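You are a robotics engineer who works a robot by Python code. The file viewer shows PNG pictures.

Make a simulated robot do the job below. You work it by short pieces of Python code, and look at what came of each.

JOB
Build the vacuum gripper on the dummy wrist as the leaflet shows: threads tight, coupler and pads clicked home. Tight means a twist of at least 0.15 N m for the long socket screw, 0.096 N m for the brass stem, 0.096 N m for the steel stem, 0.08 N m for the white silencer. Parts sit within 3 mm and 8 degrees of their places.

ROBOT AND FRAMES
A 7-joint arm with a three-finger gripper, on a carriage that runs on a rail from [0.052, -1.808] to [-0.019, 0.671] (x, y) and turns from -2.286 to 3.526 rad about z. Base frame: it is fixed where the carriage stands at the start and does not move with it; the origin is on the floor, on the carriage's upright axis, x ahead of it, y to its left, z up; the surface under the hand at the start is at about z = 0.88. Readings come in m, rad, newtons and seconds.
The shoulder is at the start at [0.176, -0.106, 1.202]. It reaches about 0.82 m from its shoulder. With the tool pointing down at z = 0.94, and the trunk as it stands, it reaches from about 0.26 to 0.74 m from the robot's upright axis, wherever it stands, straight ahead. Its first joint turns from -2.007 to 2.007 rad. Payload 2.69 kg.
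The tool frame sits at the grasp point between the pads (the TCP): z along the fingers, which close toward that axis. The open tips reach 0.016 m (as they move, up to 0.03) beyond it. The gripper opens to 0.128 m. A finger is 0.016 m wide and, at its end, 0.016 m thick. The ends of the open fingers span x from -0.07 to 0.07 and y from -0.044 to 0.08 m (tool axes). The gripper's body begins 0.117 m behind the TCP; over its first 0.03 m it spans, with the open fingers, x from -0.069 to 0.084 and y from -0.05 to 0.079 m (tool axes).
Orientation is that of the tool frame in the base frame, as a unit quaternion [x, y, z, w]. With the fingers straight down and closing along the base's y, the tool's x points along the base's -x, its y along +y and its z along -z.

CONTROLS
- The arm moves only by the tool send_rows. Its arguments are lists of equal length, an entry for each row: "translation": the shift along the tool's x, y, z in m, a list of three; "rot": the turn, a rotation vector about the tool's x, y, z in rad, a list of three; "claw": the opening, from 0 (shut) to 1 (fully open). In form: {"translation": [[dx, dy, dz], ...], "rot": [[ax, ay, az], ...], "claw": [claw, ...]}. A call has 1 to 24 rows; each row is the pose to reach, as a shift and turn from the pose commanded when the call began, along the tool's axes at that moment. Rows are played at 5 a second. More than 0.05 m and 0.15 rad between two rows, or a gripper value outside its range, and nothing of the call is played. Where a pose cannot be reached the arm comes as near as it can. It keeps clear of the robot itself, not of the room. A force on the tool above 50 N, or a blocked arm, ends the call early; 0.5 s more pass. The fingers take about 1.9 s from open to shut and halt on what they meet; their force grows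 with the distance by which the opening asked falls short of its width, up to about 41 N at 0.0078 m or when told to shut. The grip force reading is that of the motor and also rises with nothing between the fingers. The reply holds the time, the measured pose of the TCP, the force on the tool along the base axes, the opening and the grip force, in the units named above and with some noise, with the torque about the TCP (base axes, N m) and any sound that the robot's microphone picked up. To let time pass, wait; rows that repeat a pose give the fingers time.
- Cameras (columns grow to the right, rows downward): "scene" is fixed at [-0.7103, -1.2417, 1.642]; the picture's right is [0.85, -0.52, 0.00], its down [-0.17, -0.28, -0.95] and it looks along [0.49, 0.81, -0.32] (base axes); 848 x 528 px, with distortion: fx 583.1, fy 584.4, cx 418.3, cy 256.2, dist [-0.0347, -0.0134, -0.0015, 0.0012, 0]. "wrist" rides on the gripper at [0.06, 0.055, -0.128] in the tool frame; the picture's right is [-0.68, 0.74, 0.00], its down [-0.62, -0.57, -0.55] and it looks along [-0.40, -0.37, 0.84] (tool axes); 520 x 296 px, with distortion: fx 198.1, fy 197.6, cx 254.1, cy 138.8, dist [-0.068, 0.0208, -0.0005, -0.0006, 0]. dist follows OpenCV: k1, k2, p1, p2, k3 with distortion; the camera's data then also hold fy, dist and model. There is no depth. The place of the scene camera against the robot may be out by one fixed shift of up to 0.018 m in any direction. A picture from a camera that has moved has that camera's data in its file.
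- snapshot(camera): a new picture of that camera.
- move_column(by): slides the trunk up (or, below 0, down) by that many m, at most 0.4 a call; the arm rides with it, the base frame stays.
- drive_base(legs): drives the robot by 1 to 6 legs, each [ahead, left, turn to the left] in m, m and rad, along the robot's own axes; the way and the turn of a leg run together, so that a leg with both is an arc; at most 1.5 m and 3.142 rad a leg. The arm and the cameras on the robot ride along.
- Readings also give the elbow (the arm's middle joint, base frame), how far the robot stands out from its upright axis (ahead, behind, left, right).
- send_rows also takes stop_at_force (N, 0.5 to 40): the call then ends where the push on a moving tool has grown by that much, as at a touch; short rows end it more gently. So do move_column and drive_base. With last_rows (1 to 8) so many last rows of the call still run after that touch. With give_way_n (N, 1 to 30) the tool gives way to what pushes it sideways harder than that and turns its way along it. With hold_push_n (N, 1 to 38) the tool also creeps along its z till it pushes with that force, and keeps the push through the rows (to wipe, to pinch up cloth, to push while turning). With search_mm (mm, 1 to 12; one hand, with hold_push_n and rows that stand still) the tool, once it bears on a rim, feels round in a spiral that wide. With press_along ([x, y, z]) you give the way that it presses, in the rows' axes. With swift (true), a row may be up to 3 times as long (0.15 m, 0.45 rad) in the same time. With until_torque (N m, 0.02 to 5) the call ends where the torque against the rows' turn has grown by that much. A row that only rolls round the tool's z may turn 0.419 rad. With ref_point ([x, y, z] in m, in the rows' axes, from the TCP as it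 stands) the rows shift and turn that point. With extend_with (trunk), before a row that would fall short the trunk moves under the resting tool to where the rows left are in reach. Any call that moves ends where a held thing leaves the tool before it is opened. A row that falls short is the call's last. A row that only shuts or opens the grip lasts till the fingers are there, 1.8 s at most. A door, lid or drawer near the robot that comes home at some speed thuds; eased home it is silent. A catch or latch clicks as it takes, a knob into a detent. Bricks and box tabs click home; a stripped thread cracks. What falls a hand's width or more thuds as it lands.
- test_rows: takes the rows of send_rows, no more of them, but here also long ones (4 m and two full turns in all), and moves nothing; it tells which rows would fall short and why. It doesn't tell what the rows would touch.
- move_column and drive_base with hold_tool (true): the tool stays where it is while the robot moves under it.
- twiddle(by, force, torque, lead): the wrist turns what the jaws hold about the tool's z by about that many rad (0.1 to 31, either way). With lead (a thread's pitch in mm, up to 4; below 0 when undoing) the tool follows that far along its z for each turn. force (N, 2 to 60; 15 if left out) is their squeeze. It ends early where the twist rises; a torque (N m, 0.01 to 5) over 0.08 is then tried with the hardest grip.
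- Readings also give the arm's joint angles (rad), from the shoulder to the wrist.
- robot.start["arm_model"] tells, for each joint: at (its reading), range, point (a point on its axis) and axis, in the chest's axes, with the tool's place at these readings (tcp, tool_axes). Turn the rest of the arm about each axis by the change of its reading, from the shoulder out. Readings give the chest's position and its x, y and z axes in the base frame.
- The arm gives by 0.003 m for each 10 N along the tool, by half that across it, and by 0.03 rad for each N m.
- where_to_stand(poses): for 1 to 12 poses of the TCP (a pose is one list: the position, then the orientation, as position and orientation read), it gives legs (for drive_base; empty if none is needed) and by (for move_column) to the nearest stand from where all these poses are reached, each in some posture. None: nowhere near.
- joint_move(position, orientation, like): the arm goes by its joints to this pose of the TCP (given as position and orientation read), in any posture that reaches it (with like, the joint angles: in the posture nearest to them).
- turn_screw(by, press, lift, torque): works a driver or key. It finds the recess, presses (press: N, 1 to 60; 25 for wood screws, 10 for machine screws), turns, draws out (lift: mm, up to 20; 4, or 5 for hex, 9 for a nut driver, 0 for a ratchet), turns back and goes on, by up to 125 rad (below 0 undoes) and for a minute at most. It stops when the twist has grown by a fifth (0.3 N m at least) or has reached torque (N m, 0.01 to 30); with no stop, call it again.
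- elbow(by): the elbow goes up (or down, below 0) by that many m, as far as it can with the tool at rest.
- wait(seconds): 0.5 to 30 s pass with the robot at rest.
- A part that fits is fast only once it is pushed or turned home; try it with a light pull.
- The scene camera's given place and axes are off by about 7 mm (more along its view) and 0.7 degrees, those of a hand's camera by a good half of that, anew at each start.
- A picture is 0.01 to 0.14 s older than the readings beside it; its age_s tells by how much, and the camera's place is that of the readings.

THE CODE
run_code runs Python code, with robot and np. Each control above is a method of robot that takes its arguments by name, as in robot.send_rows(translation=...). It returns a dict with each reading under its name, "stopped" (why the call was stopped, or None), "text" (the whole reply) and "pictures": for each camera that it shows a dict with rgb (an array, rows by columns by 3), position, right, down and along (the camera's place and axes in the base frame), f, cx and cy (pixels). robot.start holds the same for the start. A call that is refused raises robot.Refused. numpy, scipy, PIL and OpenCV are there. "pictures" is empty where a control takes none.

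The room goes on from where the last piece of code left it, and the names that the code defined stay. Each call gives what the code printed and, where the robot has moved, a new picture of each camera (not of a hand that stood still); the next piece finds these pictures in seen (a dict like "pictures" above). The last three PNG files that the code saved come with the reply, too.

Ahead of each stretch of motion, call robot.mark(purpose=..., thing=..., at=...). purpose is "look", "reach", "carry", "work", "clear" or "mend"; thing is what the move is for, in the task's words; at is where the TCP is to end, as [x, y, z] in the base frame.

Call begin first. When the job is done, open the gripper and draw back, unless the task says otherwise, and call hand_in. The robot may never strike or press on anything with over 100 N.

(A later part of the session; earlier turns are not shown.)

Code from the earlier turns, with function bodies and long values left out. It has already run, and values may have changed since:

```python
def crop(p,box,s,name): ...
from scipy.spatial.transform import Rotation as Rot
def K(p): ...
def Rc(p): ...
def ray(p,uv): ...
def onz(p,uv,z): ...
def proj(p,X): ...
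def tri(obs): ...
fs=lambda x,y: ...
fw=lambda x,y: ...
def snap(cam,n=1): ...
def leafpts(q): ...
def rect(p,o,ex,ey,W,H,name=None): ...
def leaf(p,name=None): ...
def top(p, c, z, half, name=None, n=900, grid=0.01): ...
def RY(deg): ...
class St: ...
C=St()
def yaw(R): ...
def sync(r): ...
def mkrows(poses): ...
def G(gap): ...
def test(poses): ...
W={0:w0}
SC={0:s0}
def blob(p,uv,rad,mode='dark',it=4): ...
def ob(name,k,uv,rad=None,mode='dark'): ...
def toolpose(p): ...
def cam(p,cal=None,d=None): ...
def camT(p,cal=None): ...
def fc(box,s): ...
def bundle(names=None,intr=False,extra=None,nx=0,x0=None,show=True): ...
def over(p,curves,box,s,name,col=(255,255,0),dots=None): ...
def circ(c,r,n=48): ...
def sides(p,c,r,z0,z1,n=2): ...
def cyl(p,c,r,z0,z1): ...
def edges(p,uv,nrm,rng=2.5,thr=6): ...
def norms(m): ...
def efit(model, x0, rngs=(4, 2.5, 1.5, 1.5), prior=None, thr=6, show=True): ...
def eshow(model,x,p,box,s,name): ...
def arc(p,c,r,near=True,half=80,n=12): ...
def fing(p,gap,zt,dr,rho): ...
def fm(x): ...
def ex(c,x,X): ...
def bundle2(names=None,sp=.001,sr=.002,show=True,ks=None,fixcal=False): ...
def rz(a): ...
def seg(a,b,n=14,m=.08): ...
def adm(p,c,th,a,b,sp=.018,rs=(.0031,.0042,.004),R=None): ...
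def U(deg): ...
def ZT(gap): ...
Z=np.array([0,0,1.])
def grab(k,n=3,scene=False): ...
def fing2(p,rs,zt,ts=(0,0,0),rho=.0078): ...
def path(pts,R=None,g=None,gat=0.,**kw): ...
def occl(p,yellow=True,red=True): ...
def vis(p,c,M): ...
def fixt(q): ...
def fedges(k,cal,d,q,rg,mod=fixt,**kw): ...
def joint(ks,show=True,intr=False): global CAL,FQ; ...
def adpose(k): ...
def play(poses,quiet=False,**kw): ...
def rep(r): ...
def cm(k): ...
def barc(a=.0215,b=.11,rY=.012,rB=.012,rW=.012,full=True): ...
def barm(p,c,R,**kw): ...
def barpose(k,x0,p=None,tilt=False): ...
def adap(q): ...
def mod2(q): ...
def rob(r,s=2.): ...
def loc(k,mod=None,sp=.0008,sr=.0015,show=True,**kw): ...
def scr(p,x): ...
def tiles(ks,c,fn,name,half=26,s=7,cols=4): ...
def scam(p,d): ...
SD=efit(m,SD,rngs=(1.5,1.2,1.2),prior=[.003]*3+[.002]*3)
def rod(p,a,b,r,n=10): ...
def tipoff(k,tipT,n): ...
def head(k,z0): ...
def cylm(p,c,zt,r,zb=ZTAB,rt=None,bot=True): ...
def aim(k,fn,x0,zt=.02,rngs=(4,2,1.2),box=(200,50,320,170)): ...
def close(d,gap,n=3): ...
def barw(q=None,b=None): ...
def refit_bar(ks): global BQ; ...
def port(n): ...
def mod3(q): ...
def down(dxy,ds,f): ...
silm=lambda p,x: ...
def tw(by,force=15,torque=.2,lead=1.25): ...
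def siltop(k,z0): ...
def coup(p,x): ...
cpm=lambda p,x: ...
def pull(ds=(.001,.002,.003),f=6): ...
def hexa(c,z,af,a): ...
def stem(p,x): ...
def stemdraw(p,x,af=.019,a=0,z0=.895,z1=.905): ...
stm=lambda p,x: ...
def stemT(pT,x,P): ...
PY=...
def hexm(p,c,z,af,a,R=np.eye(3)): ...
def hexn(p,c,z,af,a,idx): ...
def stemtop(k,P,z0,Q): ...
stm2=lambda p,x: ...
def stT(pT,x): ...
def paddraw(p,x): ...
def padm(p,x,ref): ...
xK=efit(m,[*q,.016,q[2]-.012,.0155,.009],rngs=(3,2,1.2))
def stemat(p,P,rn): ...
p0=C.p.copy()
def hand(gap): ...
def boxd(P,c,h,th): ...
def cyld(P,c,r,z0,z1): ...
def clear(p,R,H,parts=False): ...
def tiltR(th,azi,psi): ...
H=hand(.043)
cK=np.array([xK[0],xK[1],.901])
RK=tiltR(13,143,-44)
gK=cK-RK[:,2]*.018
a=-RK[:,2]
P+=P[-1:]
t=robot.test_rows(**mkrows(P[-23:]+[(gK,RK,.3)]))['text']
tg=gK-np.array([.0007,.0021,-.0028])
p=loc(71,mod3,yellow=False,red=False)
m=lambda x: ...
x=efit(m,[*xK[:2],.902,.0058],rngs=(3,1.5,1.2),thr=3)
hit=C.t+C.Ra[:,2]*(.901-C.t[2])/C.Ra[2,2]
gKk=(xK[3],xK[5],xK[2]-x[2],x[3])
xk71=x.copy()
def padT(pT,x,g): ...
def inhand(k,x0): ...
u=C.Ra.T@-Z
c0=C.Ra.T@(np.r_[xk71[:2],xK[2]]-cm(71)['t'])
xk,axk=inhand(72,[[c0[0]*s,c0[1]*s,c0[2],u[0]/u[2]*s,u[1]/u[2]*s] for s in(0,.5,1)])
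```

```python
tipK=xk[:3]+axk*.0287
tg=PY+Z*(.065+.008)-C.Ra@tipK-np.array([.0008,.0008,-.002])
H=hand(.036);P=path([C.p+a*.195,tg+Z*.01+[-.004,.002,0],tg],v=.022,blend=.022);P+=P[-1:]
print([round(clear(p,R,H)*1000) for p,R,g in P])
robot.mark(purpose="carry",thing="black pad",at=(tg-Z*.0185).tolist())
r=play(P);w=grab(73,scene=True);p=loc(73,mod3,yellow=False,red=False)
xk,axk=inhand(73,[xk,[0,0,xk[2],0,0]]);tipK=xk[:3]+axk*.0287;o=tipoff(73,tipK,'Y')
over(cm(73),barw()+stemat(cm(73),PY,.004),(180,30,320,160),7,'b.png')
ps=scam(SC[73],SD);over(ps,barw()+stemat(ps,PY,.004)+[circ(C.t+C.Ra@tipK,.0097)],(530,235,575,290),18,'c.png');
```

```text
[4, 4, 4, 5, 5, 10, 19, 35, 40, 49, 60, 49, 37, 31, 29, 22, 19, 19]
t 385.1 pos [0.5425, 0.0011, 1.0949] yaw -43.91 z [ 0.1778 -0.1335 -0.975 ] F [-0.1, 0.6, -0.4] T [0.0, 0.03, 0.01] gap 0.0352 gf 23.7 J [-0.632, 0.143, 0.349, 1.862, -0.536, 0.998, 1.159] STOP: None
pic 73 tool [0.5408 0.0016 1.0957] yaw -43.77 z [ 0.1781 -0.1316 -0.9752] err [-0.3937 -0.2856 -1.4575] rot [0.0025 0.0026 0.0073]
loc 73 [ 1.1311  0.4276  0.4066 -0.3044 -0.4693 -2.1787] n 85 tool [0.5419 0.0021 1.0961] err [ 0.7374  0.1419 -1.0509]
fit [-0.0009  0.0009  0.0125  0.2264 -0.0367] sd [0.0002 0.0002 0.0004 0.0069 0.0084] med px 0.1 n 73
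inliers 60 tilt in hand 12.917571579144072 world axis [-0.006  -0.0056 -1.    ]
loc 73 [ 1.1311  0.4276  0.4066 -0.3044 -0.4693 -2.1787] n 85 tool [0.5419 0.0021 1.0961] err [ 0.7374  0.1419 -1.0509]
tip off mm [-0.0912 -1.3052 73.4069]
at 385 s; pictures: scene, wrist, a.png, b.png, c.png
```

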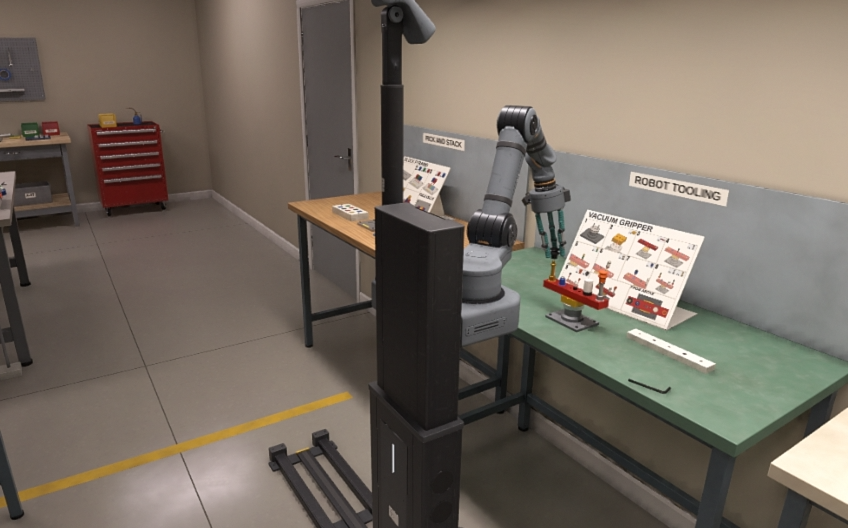

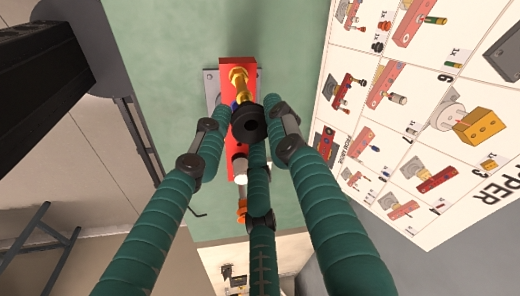

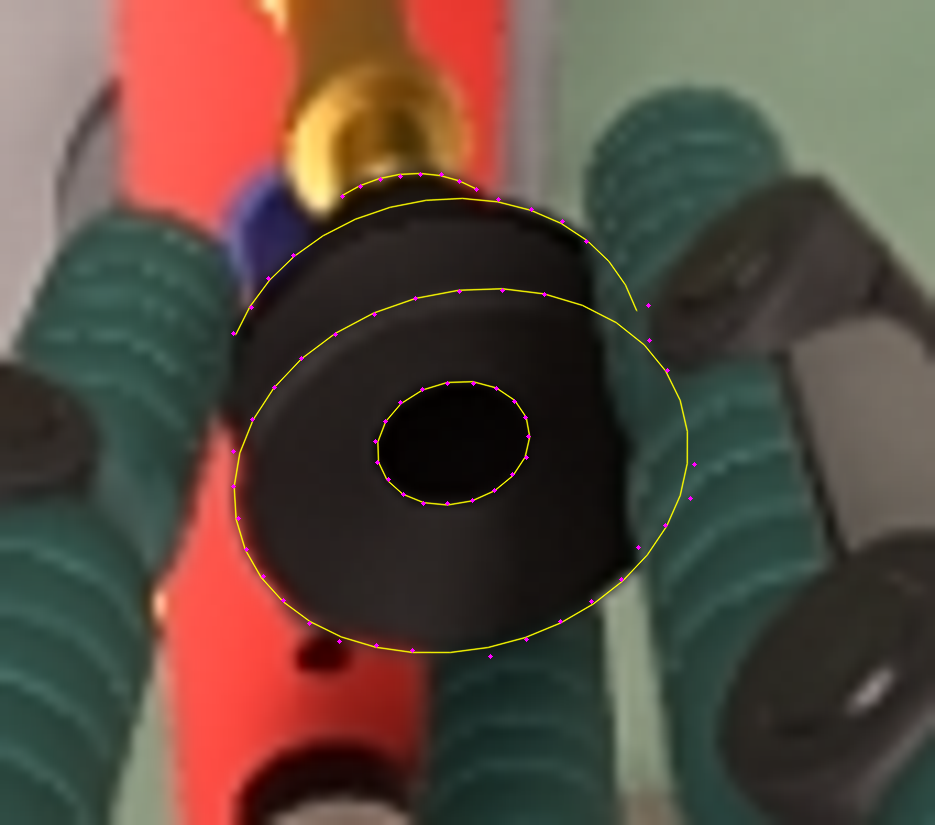

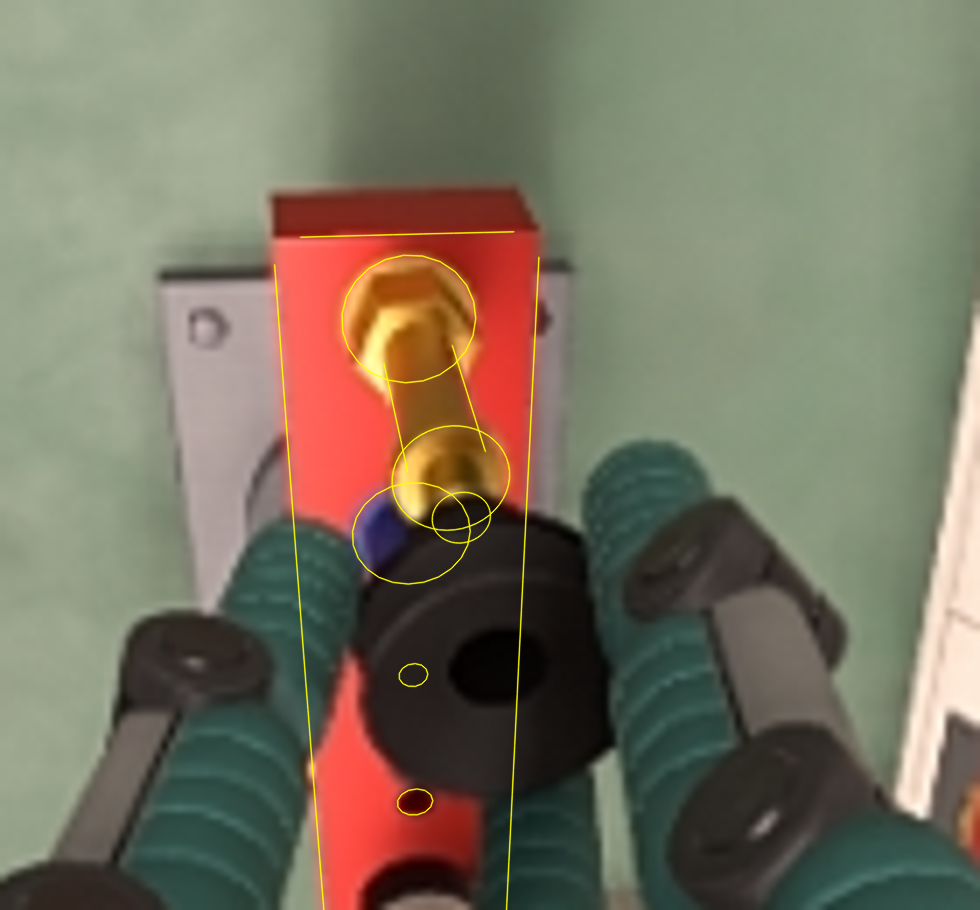

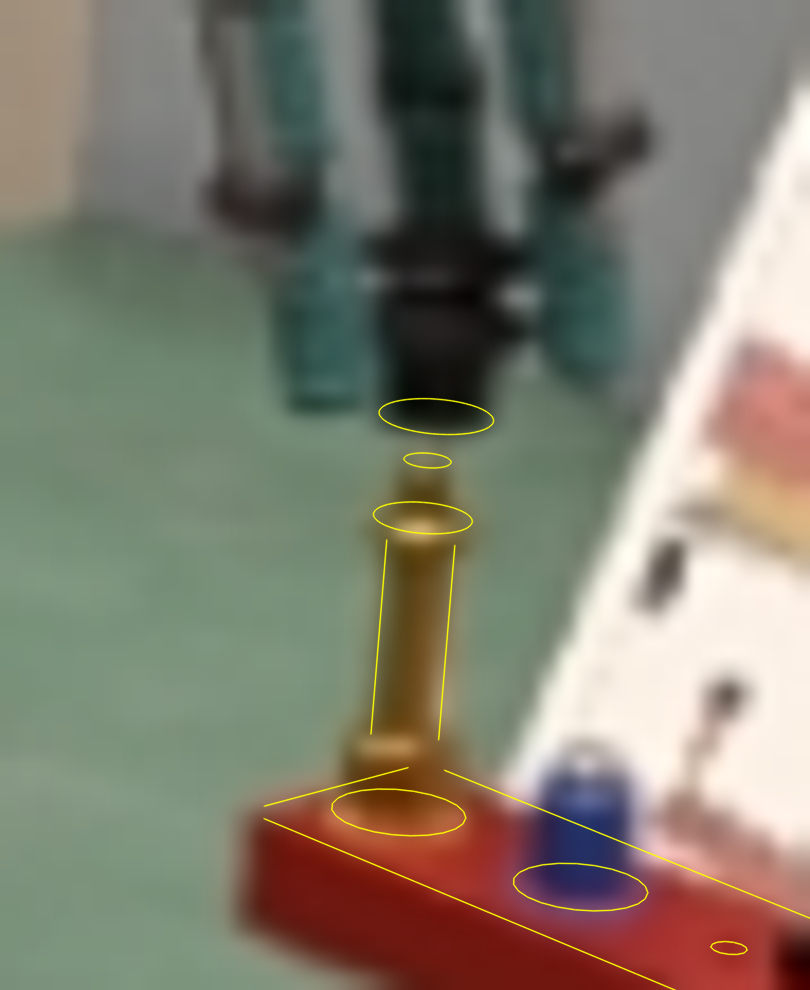

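```python
tg=C.p-np.r_[o[:2]*.7,.0055]
r=play(path(tg,v=.005)+[(tg,C.R,C.g)])
w=grab(74);o=tipoff(74,tipK,'Y')
robot.mark(purpose="work",thing="black pad",at=(C.p-Z*.0125).tolist())
r=down(-o*.7,[.001,.002,.0035,.005,.007,.009,.011,.013,.0145,.016,.0175],10)
w=grab(75,scene=True);o=tipoff(75,tipK,'Y');xk2,ax2=inhand(75,[xk]);crop(SC[75],(520,235,590,305),10,'b.png')
```

```text
t 385.8 pos [0.5412, 0.0031, 1.0907] yaw -43.74 z [ 0.1771 -0.135  -0.9749] F [-0.3, 0.3, 0.3] T [0.02, 0.0, 0.02] gap 0.0352 gf 23.9 J [-0.635, 0.145, 0.361, 1.871, -0.536, 0.974, 1.175] STOP: None
pic 74 tool [0.541  0.0038 1.0901] yaw -43.88 z [ 0.1785 -0.1348 -0.9747] err [-0.1953  1.0215 -1.4636] rot [-0.0003  0.0019  0.005 ]
loc 74 [ 0.7639 -0.5575 -0.8336  0.532  -0.244  -0.7958] n 90 tool [0.5418 0.0033 1.0893] err [ 0.5686  0.4641 -2.2972]
tip off mm [-0.1779 -0.1527 66.6658]
t 388.5 pos [0.5392, 0.0031, 1.0783] yaw -43.74 z [ 0.1742 -0.1317 -0.9759] F [-0.9, -1.6, 3.5] T [-0.04, 0.12, 0.0] gap 0.0347 gf 21.8 J [-0.639, 0.148, 0.384, 1.888, -0.531, 0.93, 1.203] STOP: stopped in row 11: the force on the tool changed by as much as was asked; the commanded pose now lies on the row's line, as far along as the tool got
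    {'heard': 'snap'}
pic 75 tool [0.541  0.0023 1.0776] yaw -43.79 z [ 0.1754 -0.1347 -0.9752] err [-0.3939 -0.6693 -0.7351] rot [-0.0004  0.0052  0.0059]
loc 75 [ 0.4215  1.1908  0.2322 -0.186  -0.2219 -1.5216] n 84 tool [0.5414 0.0035 1.0778] err [ 0.0276  0.5215 -0.5029]
tip off mm [-0.7268 -0.0201 55.1431]
fit [-0.001   0.0007  0.0118  0.206  -0.0197] sd [0.0002 0.0002 0.0004 0.0067 0.0095] med px 0.08 n 73
inliers 54 tilt in hand 11.689009580641926 world axis [ 0.0167 -0.0099 -0.9998]
at 388 s; pictures: scene, wrist, a.png, b.png
```

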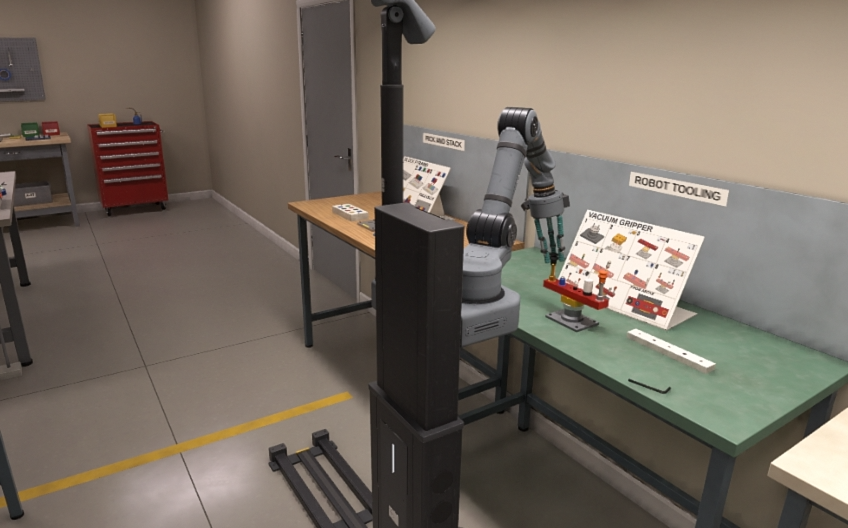

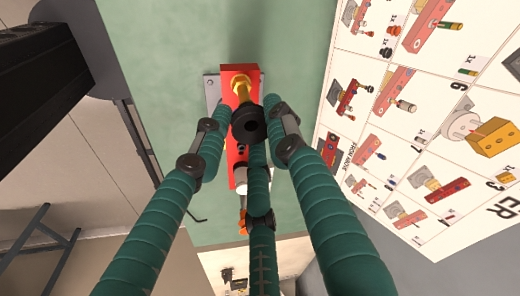

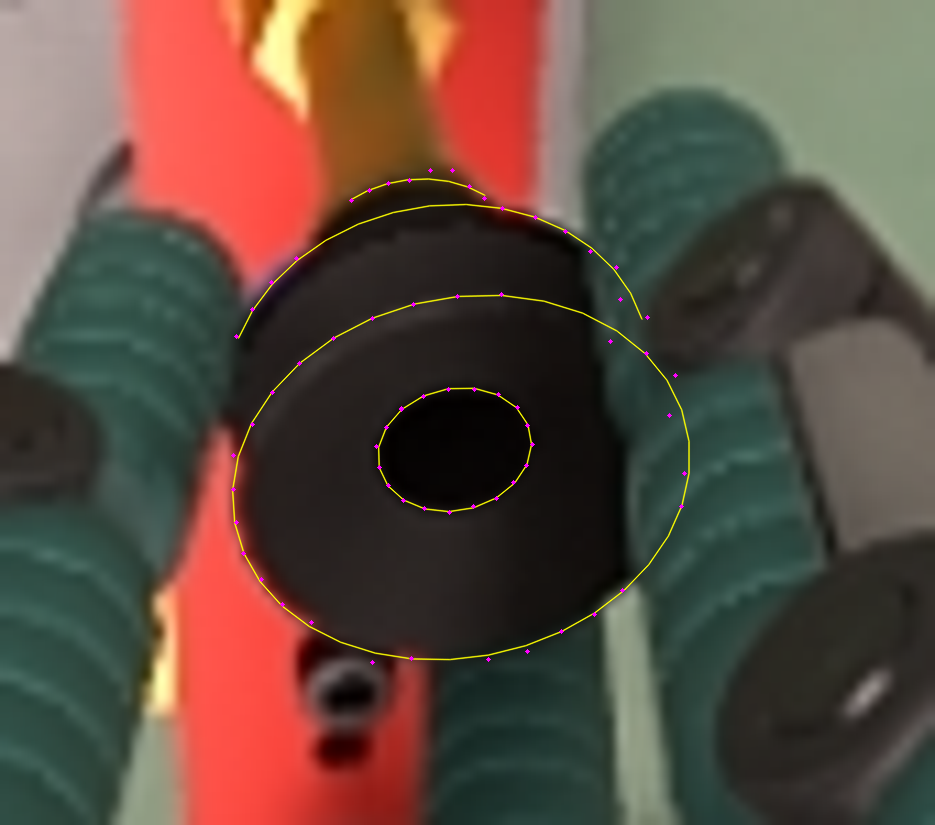

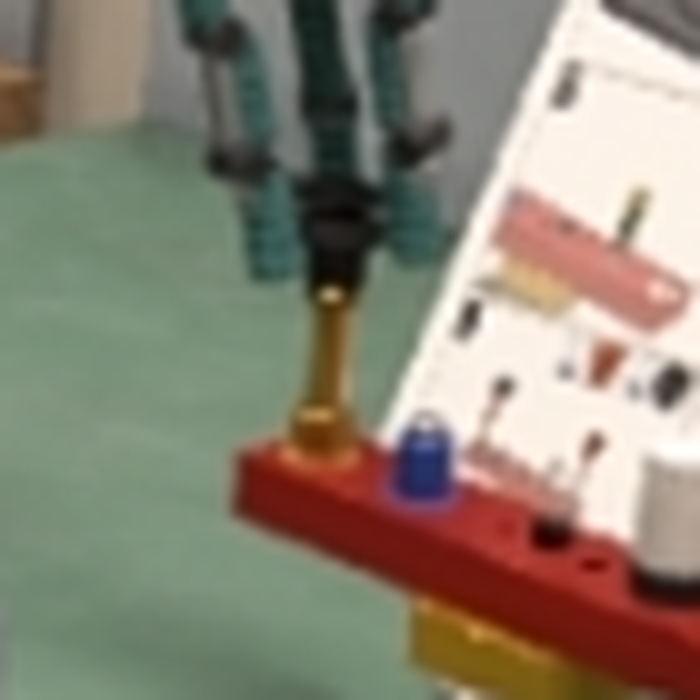

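```python
p0=C.p.copy()
robot.mark(purpose="work",thing="black pad",at=[float(x) for x in p0+Z*0.0022])
r=play([(p0+Z*d,C.R,C.g) for d in (.001,.0022,.0022,.0022)])
print(r['text'] if isinstance(r,dict) else r)
grab(76)
print(tipoff(76,tipK,'Y'))
```

```text
t 389.3 pos [0.5394, 0.003, 1.0784] yaw -43.70 z [ 0.1702 -0.1365 -0.9759] F [-1.2, -2.1, -3.7] T [-0.1, 0.2, 0.03] gap 0.0347 gf 21.6 J [-0.637, 0.147, 0.386, 1.883, -0.531, 0.941, 1.196] STOP: None
    {'mean force': [-0.99, -2.64, -4.6]}
time_s: 389.3
position: [0.5394, 0.003, 1.0784]
orientation: [0.369, 0.923, -0.032, 0.105]
force: [-1.2, -2.1, -3.7]
mean force: [-0.99, -2.64, -4.6]
wrist_torque: [-0.1, 0.2, 0.03]
finger_gap: 0.0347
grasp_force: 21.6
joint angles: [-0.637, 0.147, 0.386, 1.883, -0.531, 0.941, 1.196]
elbow: [0.3181, -0.056, 1.4759]
joints allow a turn about the tool's z of: [1.92, -4.363]
trunk travel left (down, up): [-0.84, 0.15]
robot x, y, heading: [0.0067, -0.2152, 0.004]
stands out: [0.585, 0.218, 1.099, 1.806]
chest position: [0.007, -0.2156, 1.2229]
chest axes: [[1.0, 0.0046, -0.0003], [-0.0046, 1.0, 0.0002], [0.0003, -0.0002, 1.0]]
pic 76 tool [0.5415 0.0029 1.0783] yaw -43.72 z [ 0.1696 -0.1347 -0.9763] err [ 0.159  -0.0747 -2.1824] rot [-0.0004  0.0111  0.0062]
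loc 76 [ 0.2325  0.6075  0.2558  0.1555 -0.1388 -2.0543] n 82 tool [0.5418 0.0035 1.0786] err [ 0.3915  0.5329 -1.9267]
tip off mm [-0.6092  0.0002 55.9005]
[-0.0006  0.      0.0559]
at 389 s; pictures: scene, wrist
```

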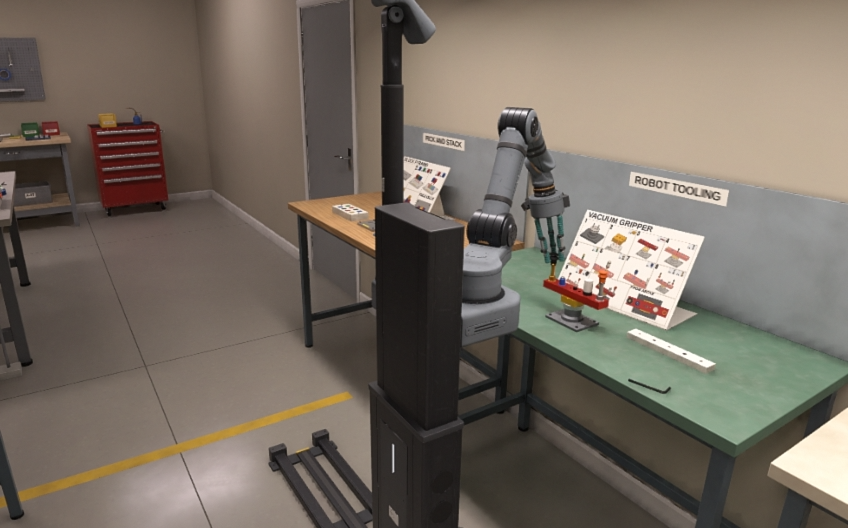

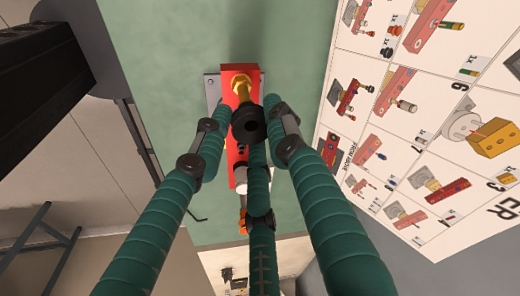

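```python
a=-RK[:,2]
pe=np.array([0.47,-0.03,1.21])
robot.mark(purpose="clear",thing="black pad",at=[float(x) for x in pe])
p1=p0+Z*0.0008
r=play([(p1,C.R,C.g),(p1,C.R,G(.055)),(p1,C.R,G(.055))])
import inspect
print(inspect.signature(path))
```

```text
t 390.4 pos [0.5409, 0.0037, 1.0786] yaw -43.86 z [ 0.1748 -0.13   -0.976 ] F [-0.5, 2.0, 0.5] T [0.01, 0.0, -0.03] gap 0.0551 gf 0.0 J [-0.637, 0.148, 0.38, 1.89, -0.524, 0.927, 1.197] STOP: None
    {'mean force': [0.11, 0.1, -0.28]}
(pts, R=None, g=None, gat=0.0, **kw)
at 390 s; pictures: scene, wrist
```

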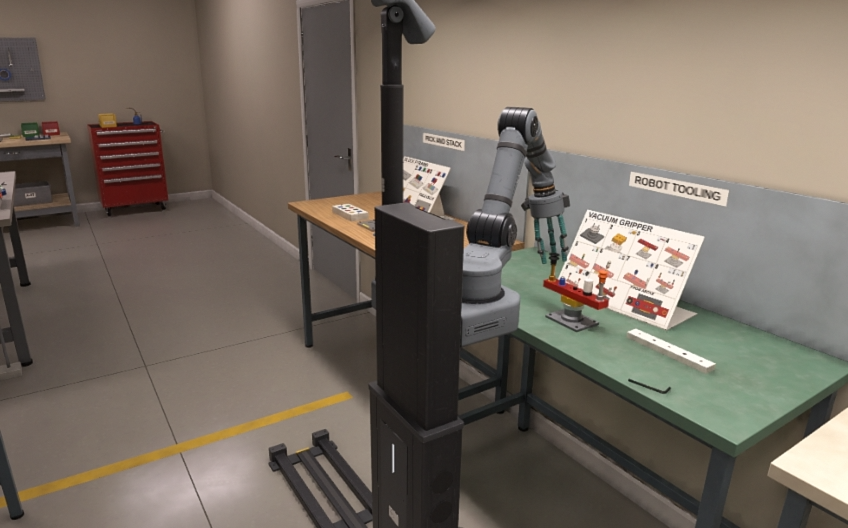

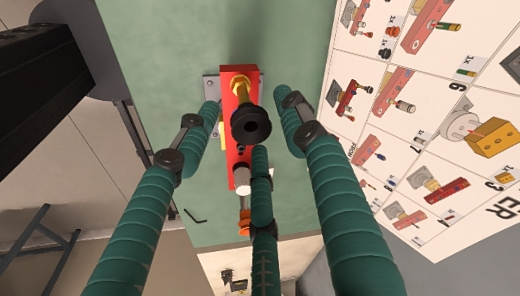

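```python
pe=np.array([0.45,0.02,1.19])
robot.mark(purpose="clear",thing="black pad",at=[float(x) for x in pe])
r=path([p1+a*0.065,pe],C.R,1.0,gat=.45)
grab(77)
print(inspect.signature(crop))
crop(SC[77],(520,240,640,340),8,'fin_scene.png')
crop(W[77],(160,40,420,260),4,'fin_wrist.png')
```

```text
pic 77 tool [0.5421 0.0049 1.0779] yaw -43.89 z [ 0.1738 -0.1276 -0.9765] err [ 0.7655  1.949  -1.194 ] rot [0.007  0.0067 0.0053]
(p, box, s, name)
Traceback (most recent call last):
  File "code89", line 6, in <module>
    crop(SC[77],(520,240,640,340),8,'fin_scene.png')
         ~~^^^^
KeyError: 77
at 390 s; pictures: none, as the robot has not moved
```

```python
ps=path([p1+a*0.065,pe],C.R,1.0,gat=.45)
for q in ps: print(np.round(q[0],4),round(q[2],2))
robot.mark(purpose="clear",thing="black pad",at=[float(x) for x in pe])
r=play(ps)
sc=robot.snapshot(camera="scene")['pictures']['scene']
wr=robot.snapshot(camera="wrist")['pictures']['wrist']
crop(sc,(520,240,640,340),8,'fin_scene.png')
crop(wr,(200,40,460,260),4,'fin_wrist.png')
```

```text
[0.5393 0.0045 1.0902] 0.43
[0.533  0.0087 1.1207] 0.43
[0.515  0.013  1.1492] 0.43
[0.4867 0.0162 1.1681] 1.0
[0.4598 0.019  1.1842] 1.0
[0.45 0.02 1.19] 1.0
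t 392.1 pos [0.4501, 0.0193, 1.1887] yaw -44.05 z [ 0.1817 -0.1288 -0.9749] F [-0.4, 0.7, -0.6] T [0.02, 0.06, 0.0] gap 0.1255 gf 0.0 J [-0.735, 0.093, 0.019, 1.897, -0.623, 1.377, 1.105] STOP: None
at 392 s; pictures: scene, wrist, fin_scene.png, fin_wrist.png
```

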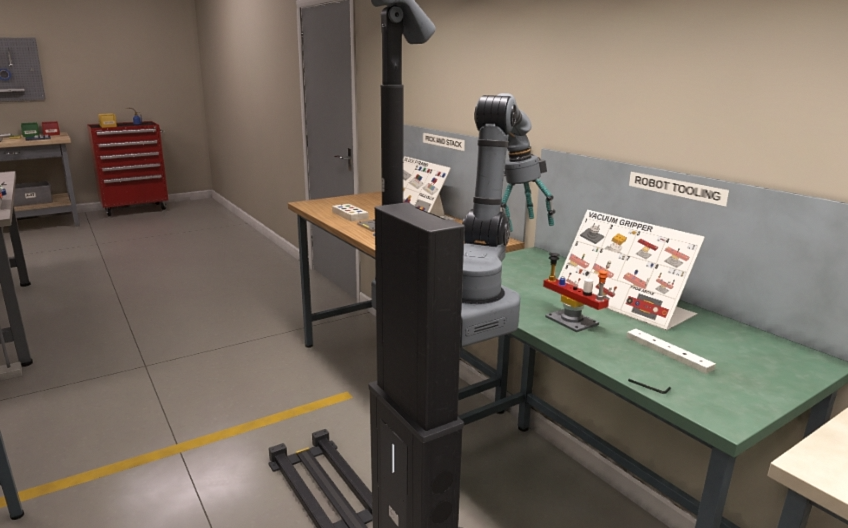

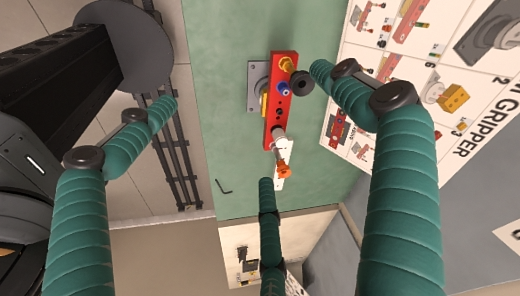

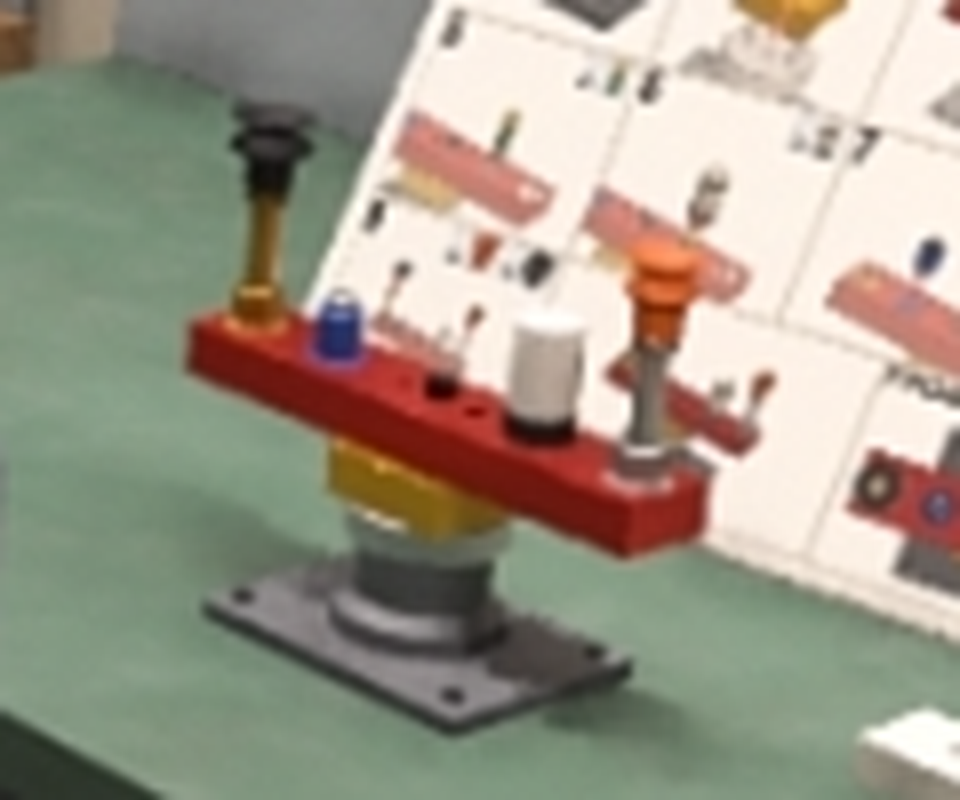

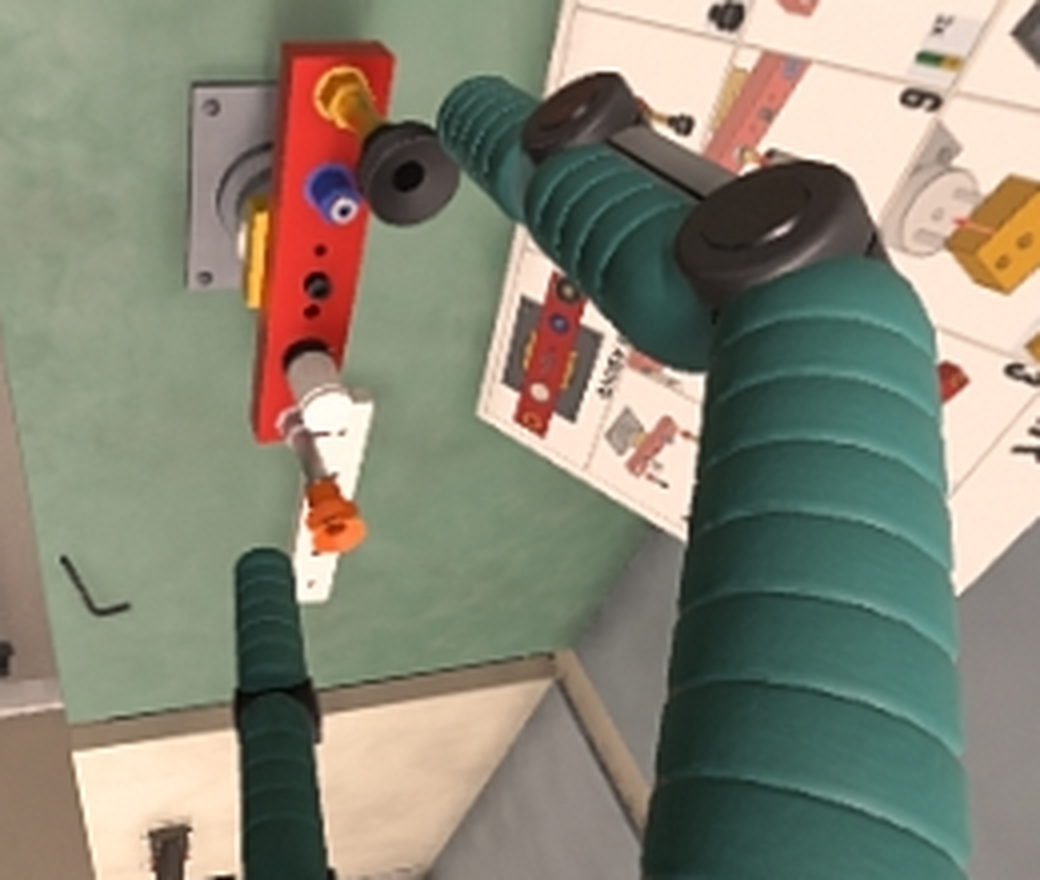

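Request:
hand_in()

```text
Handed in.
```

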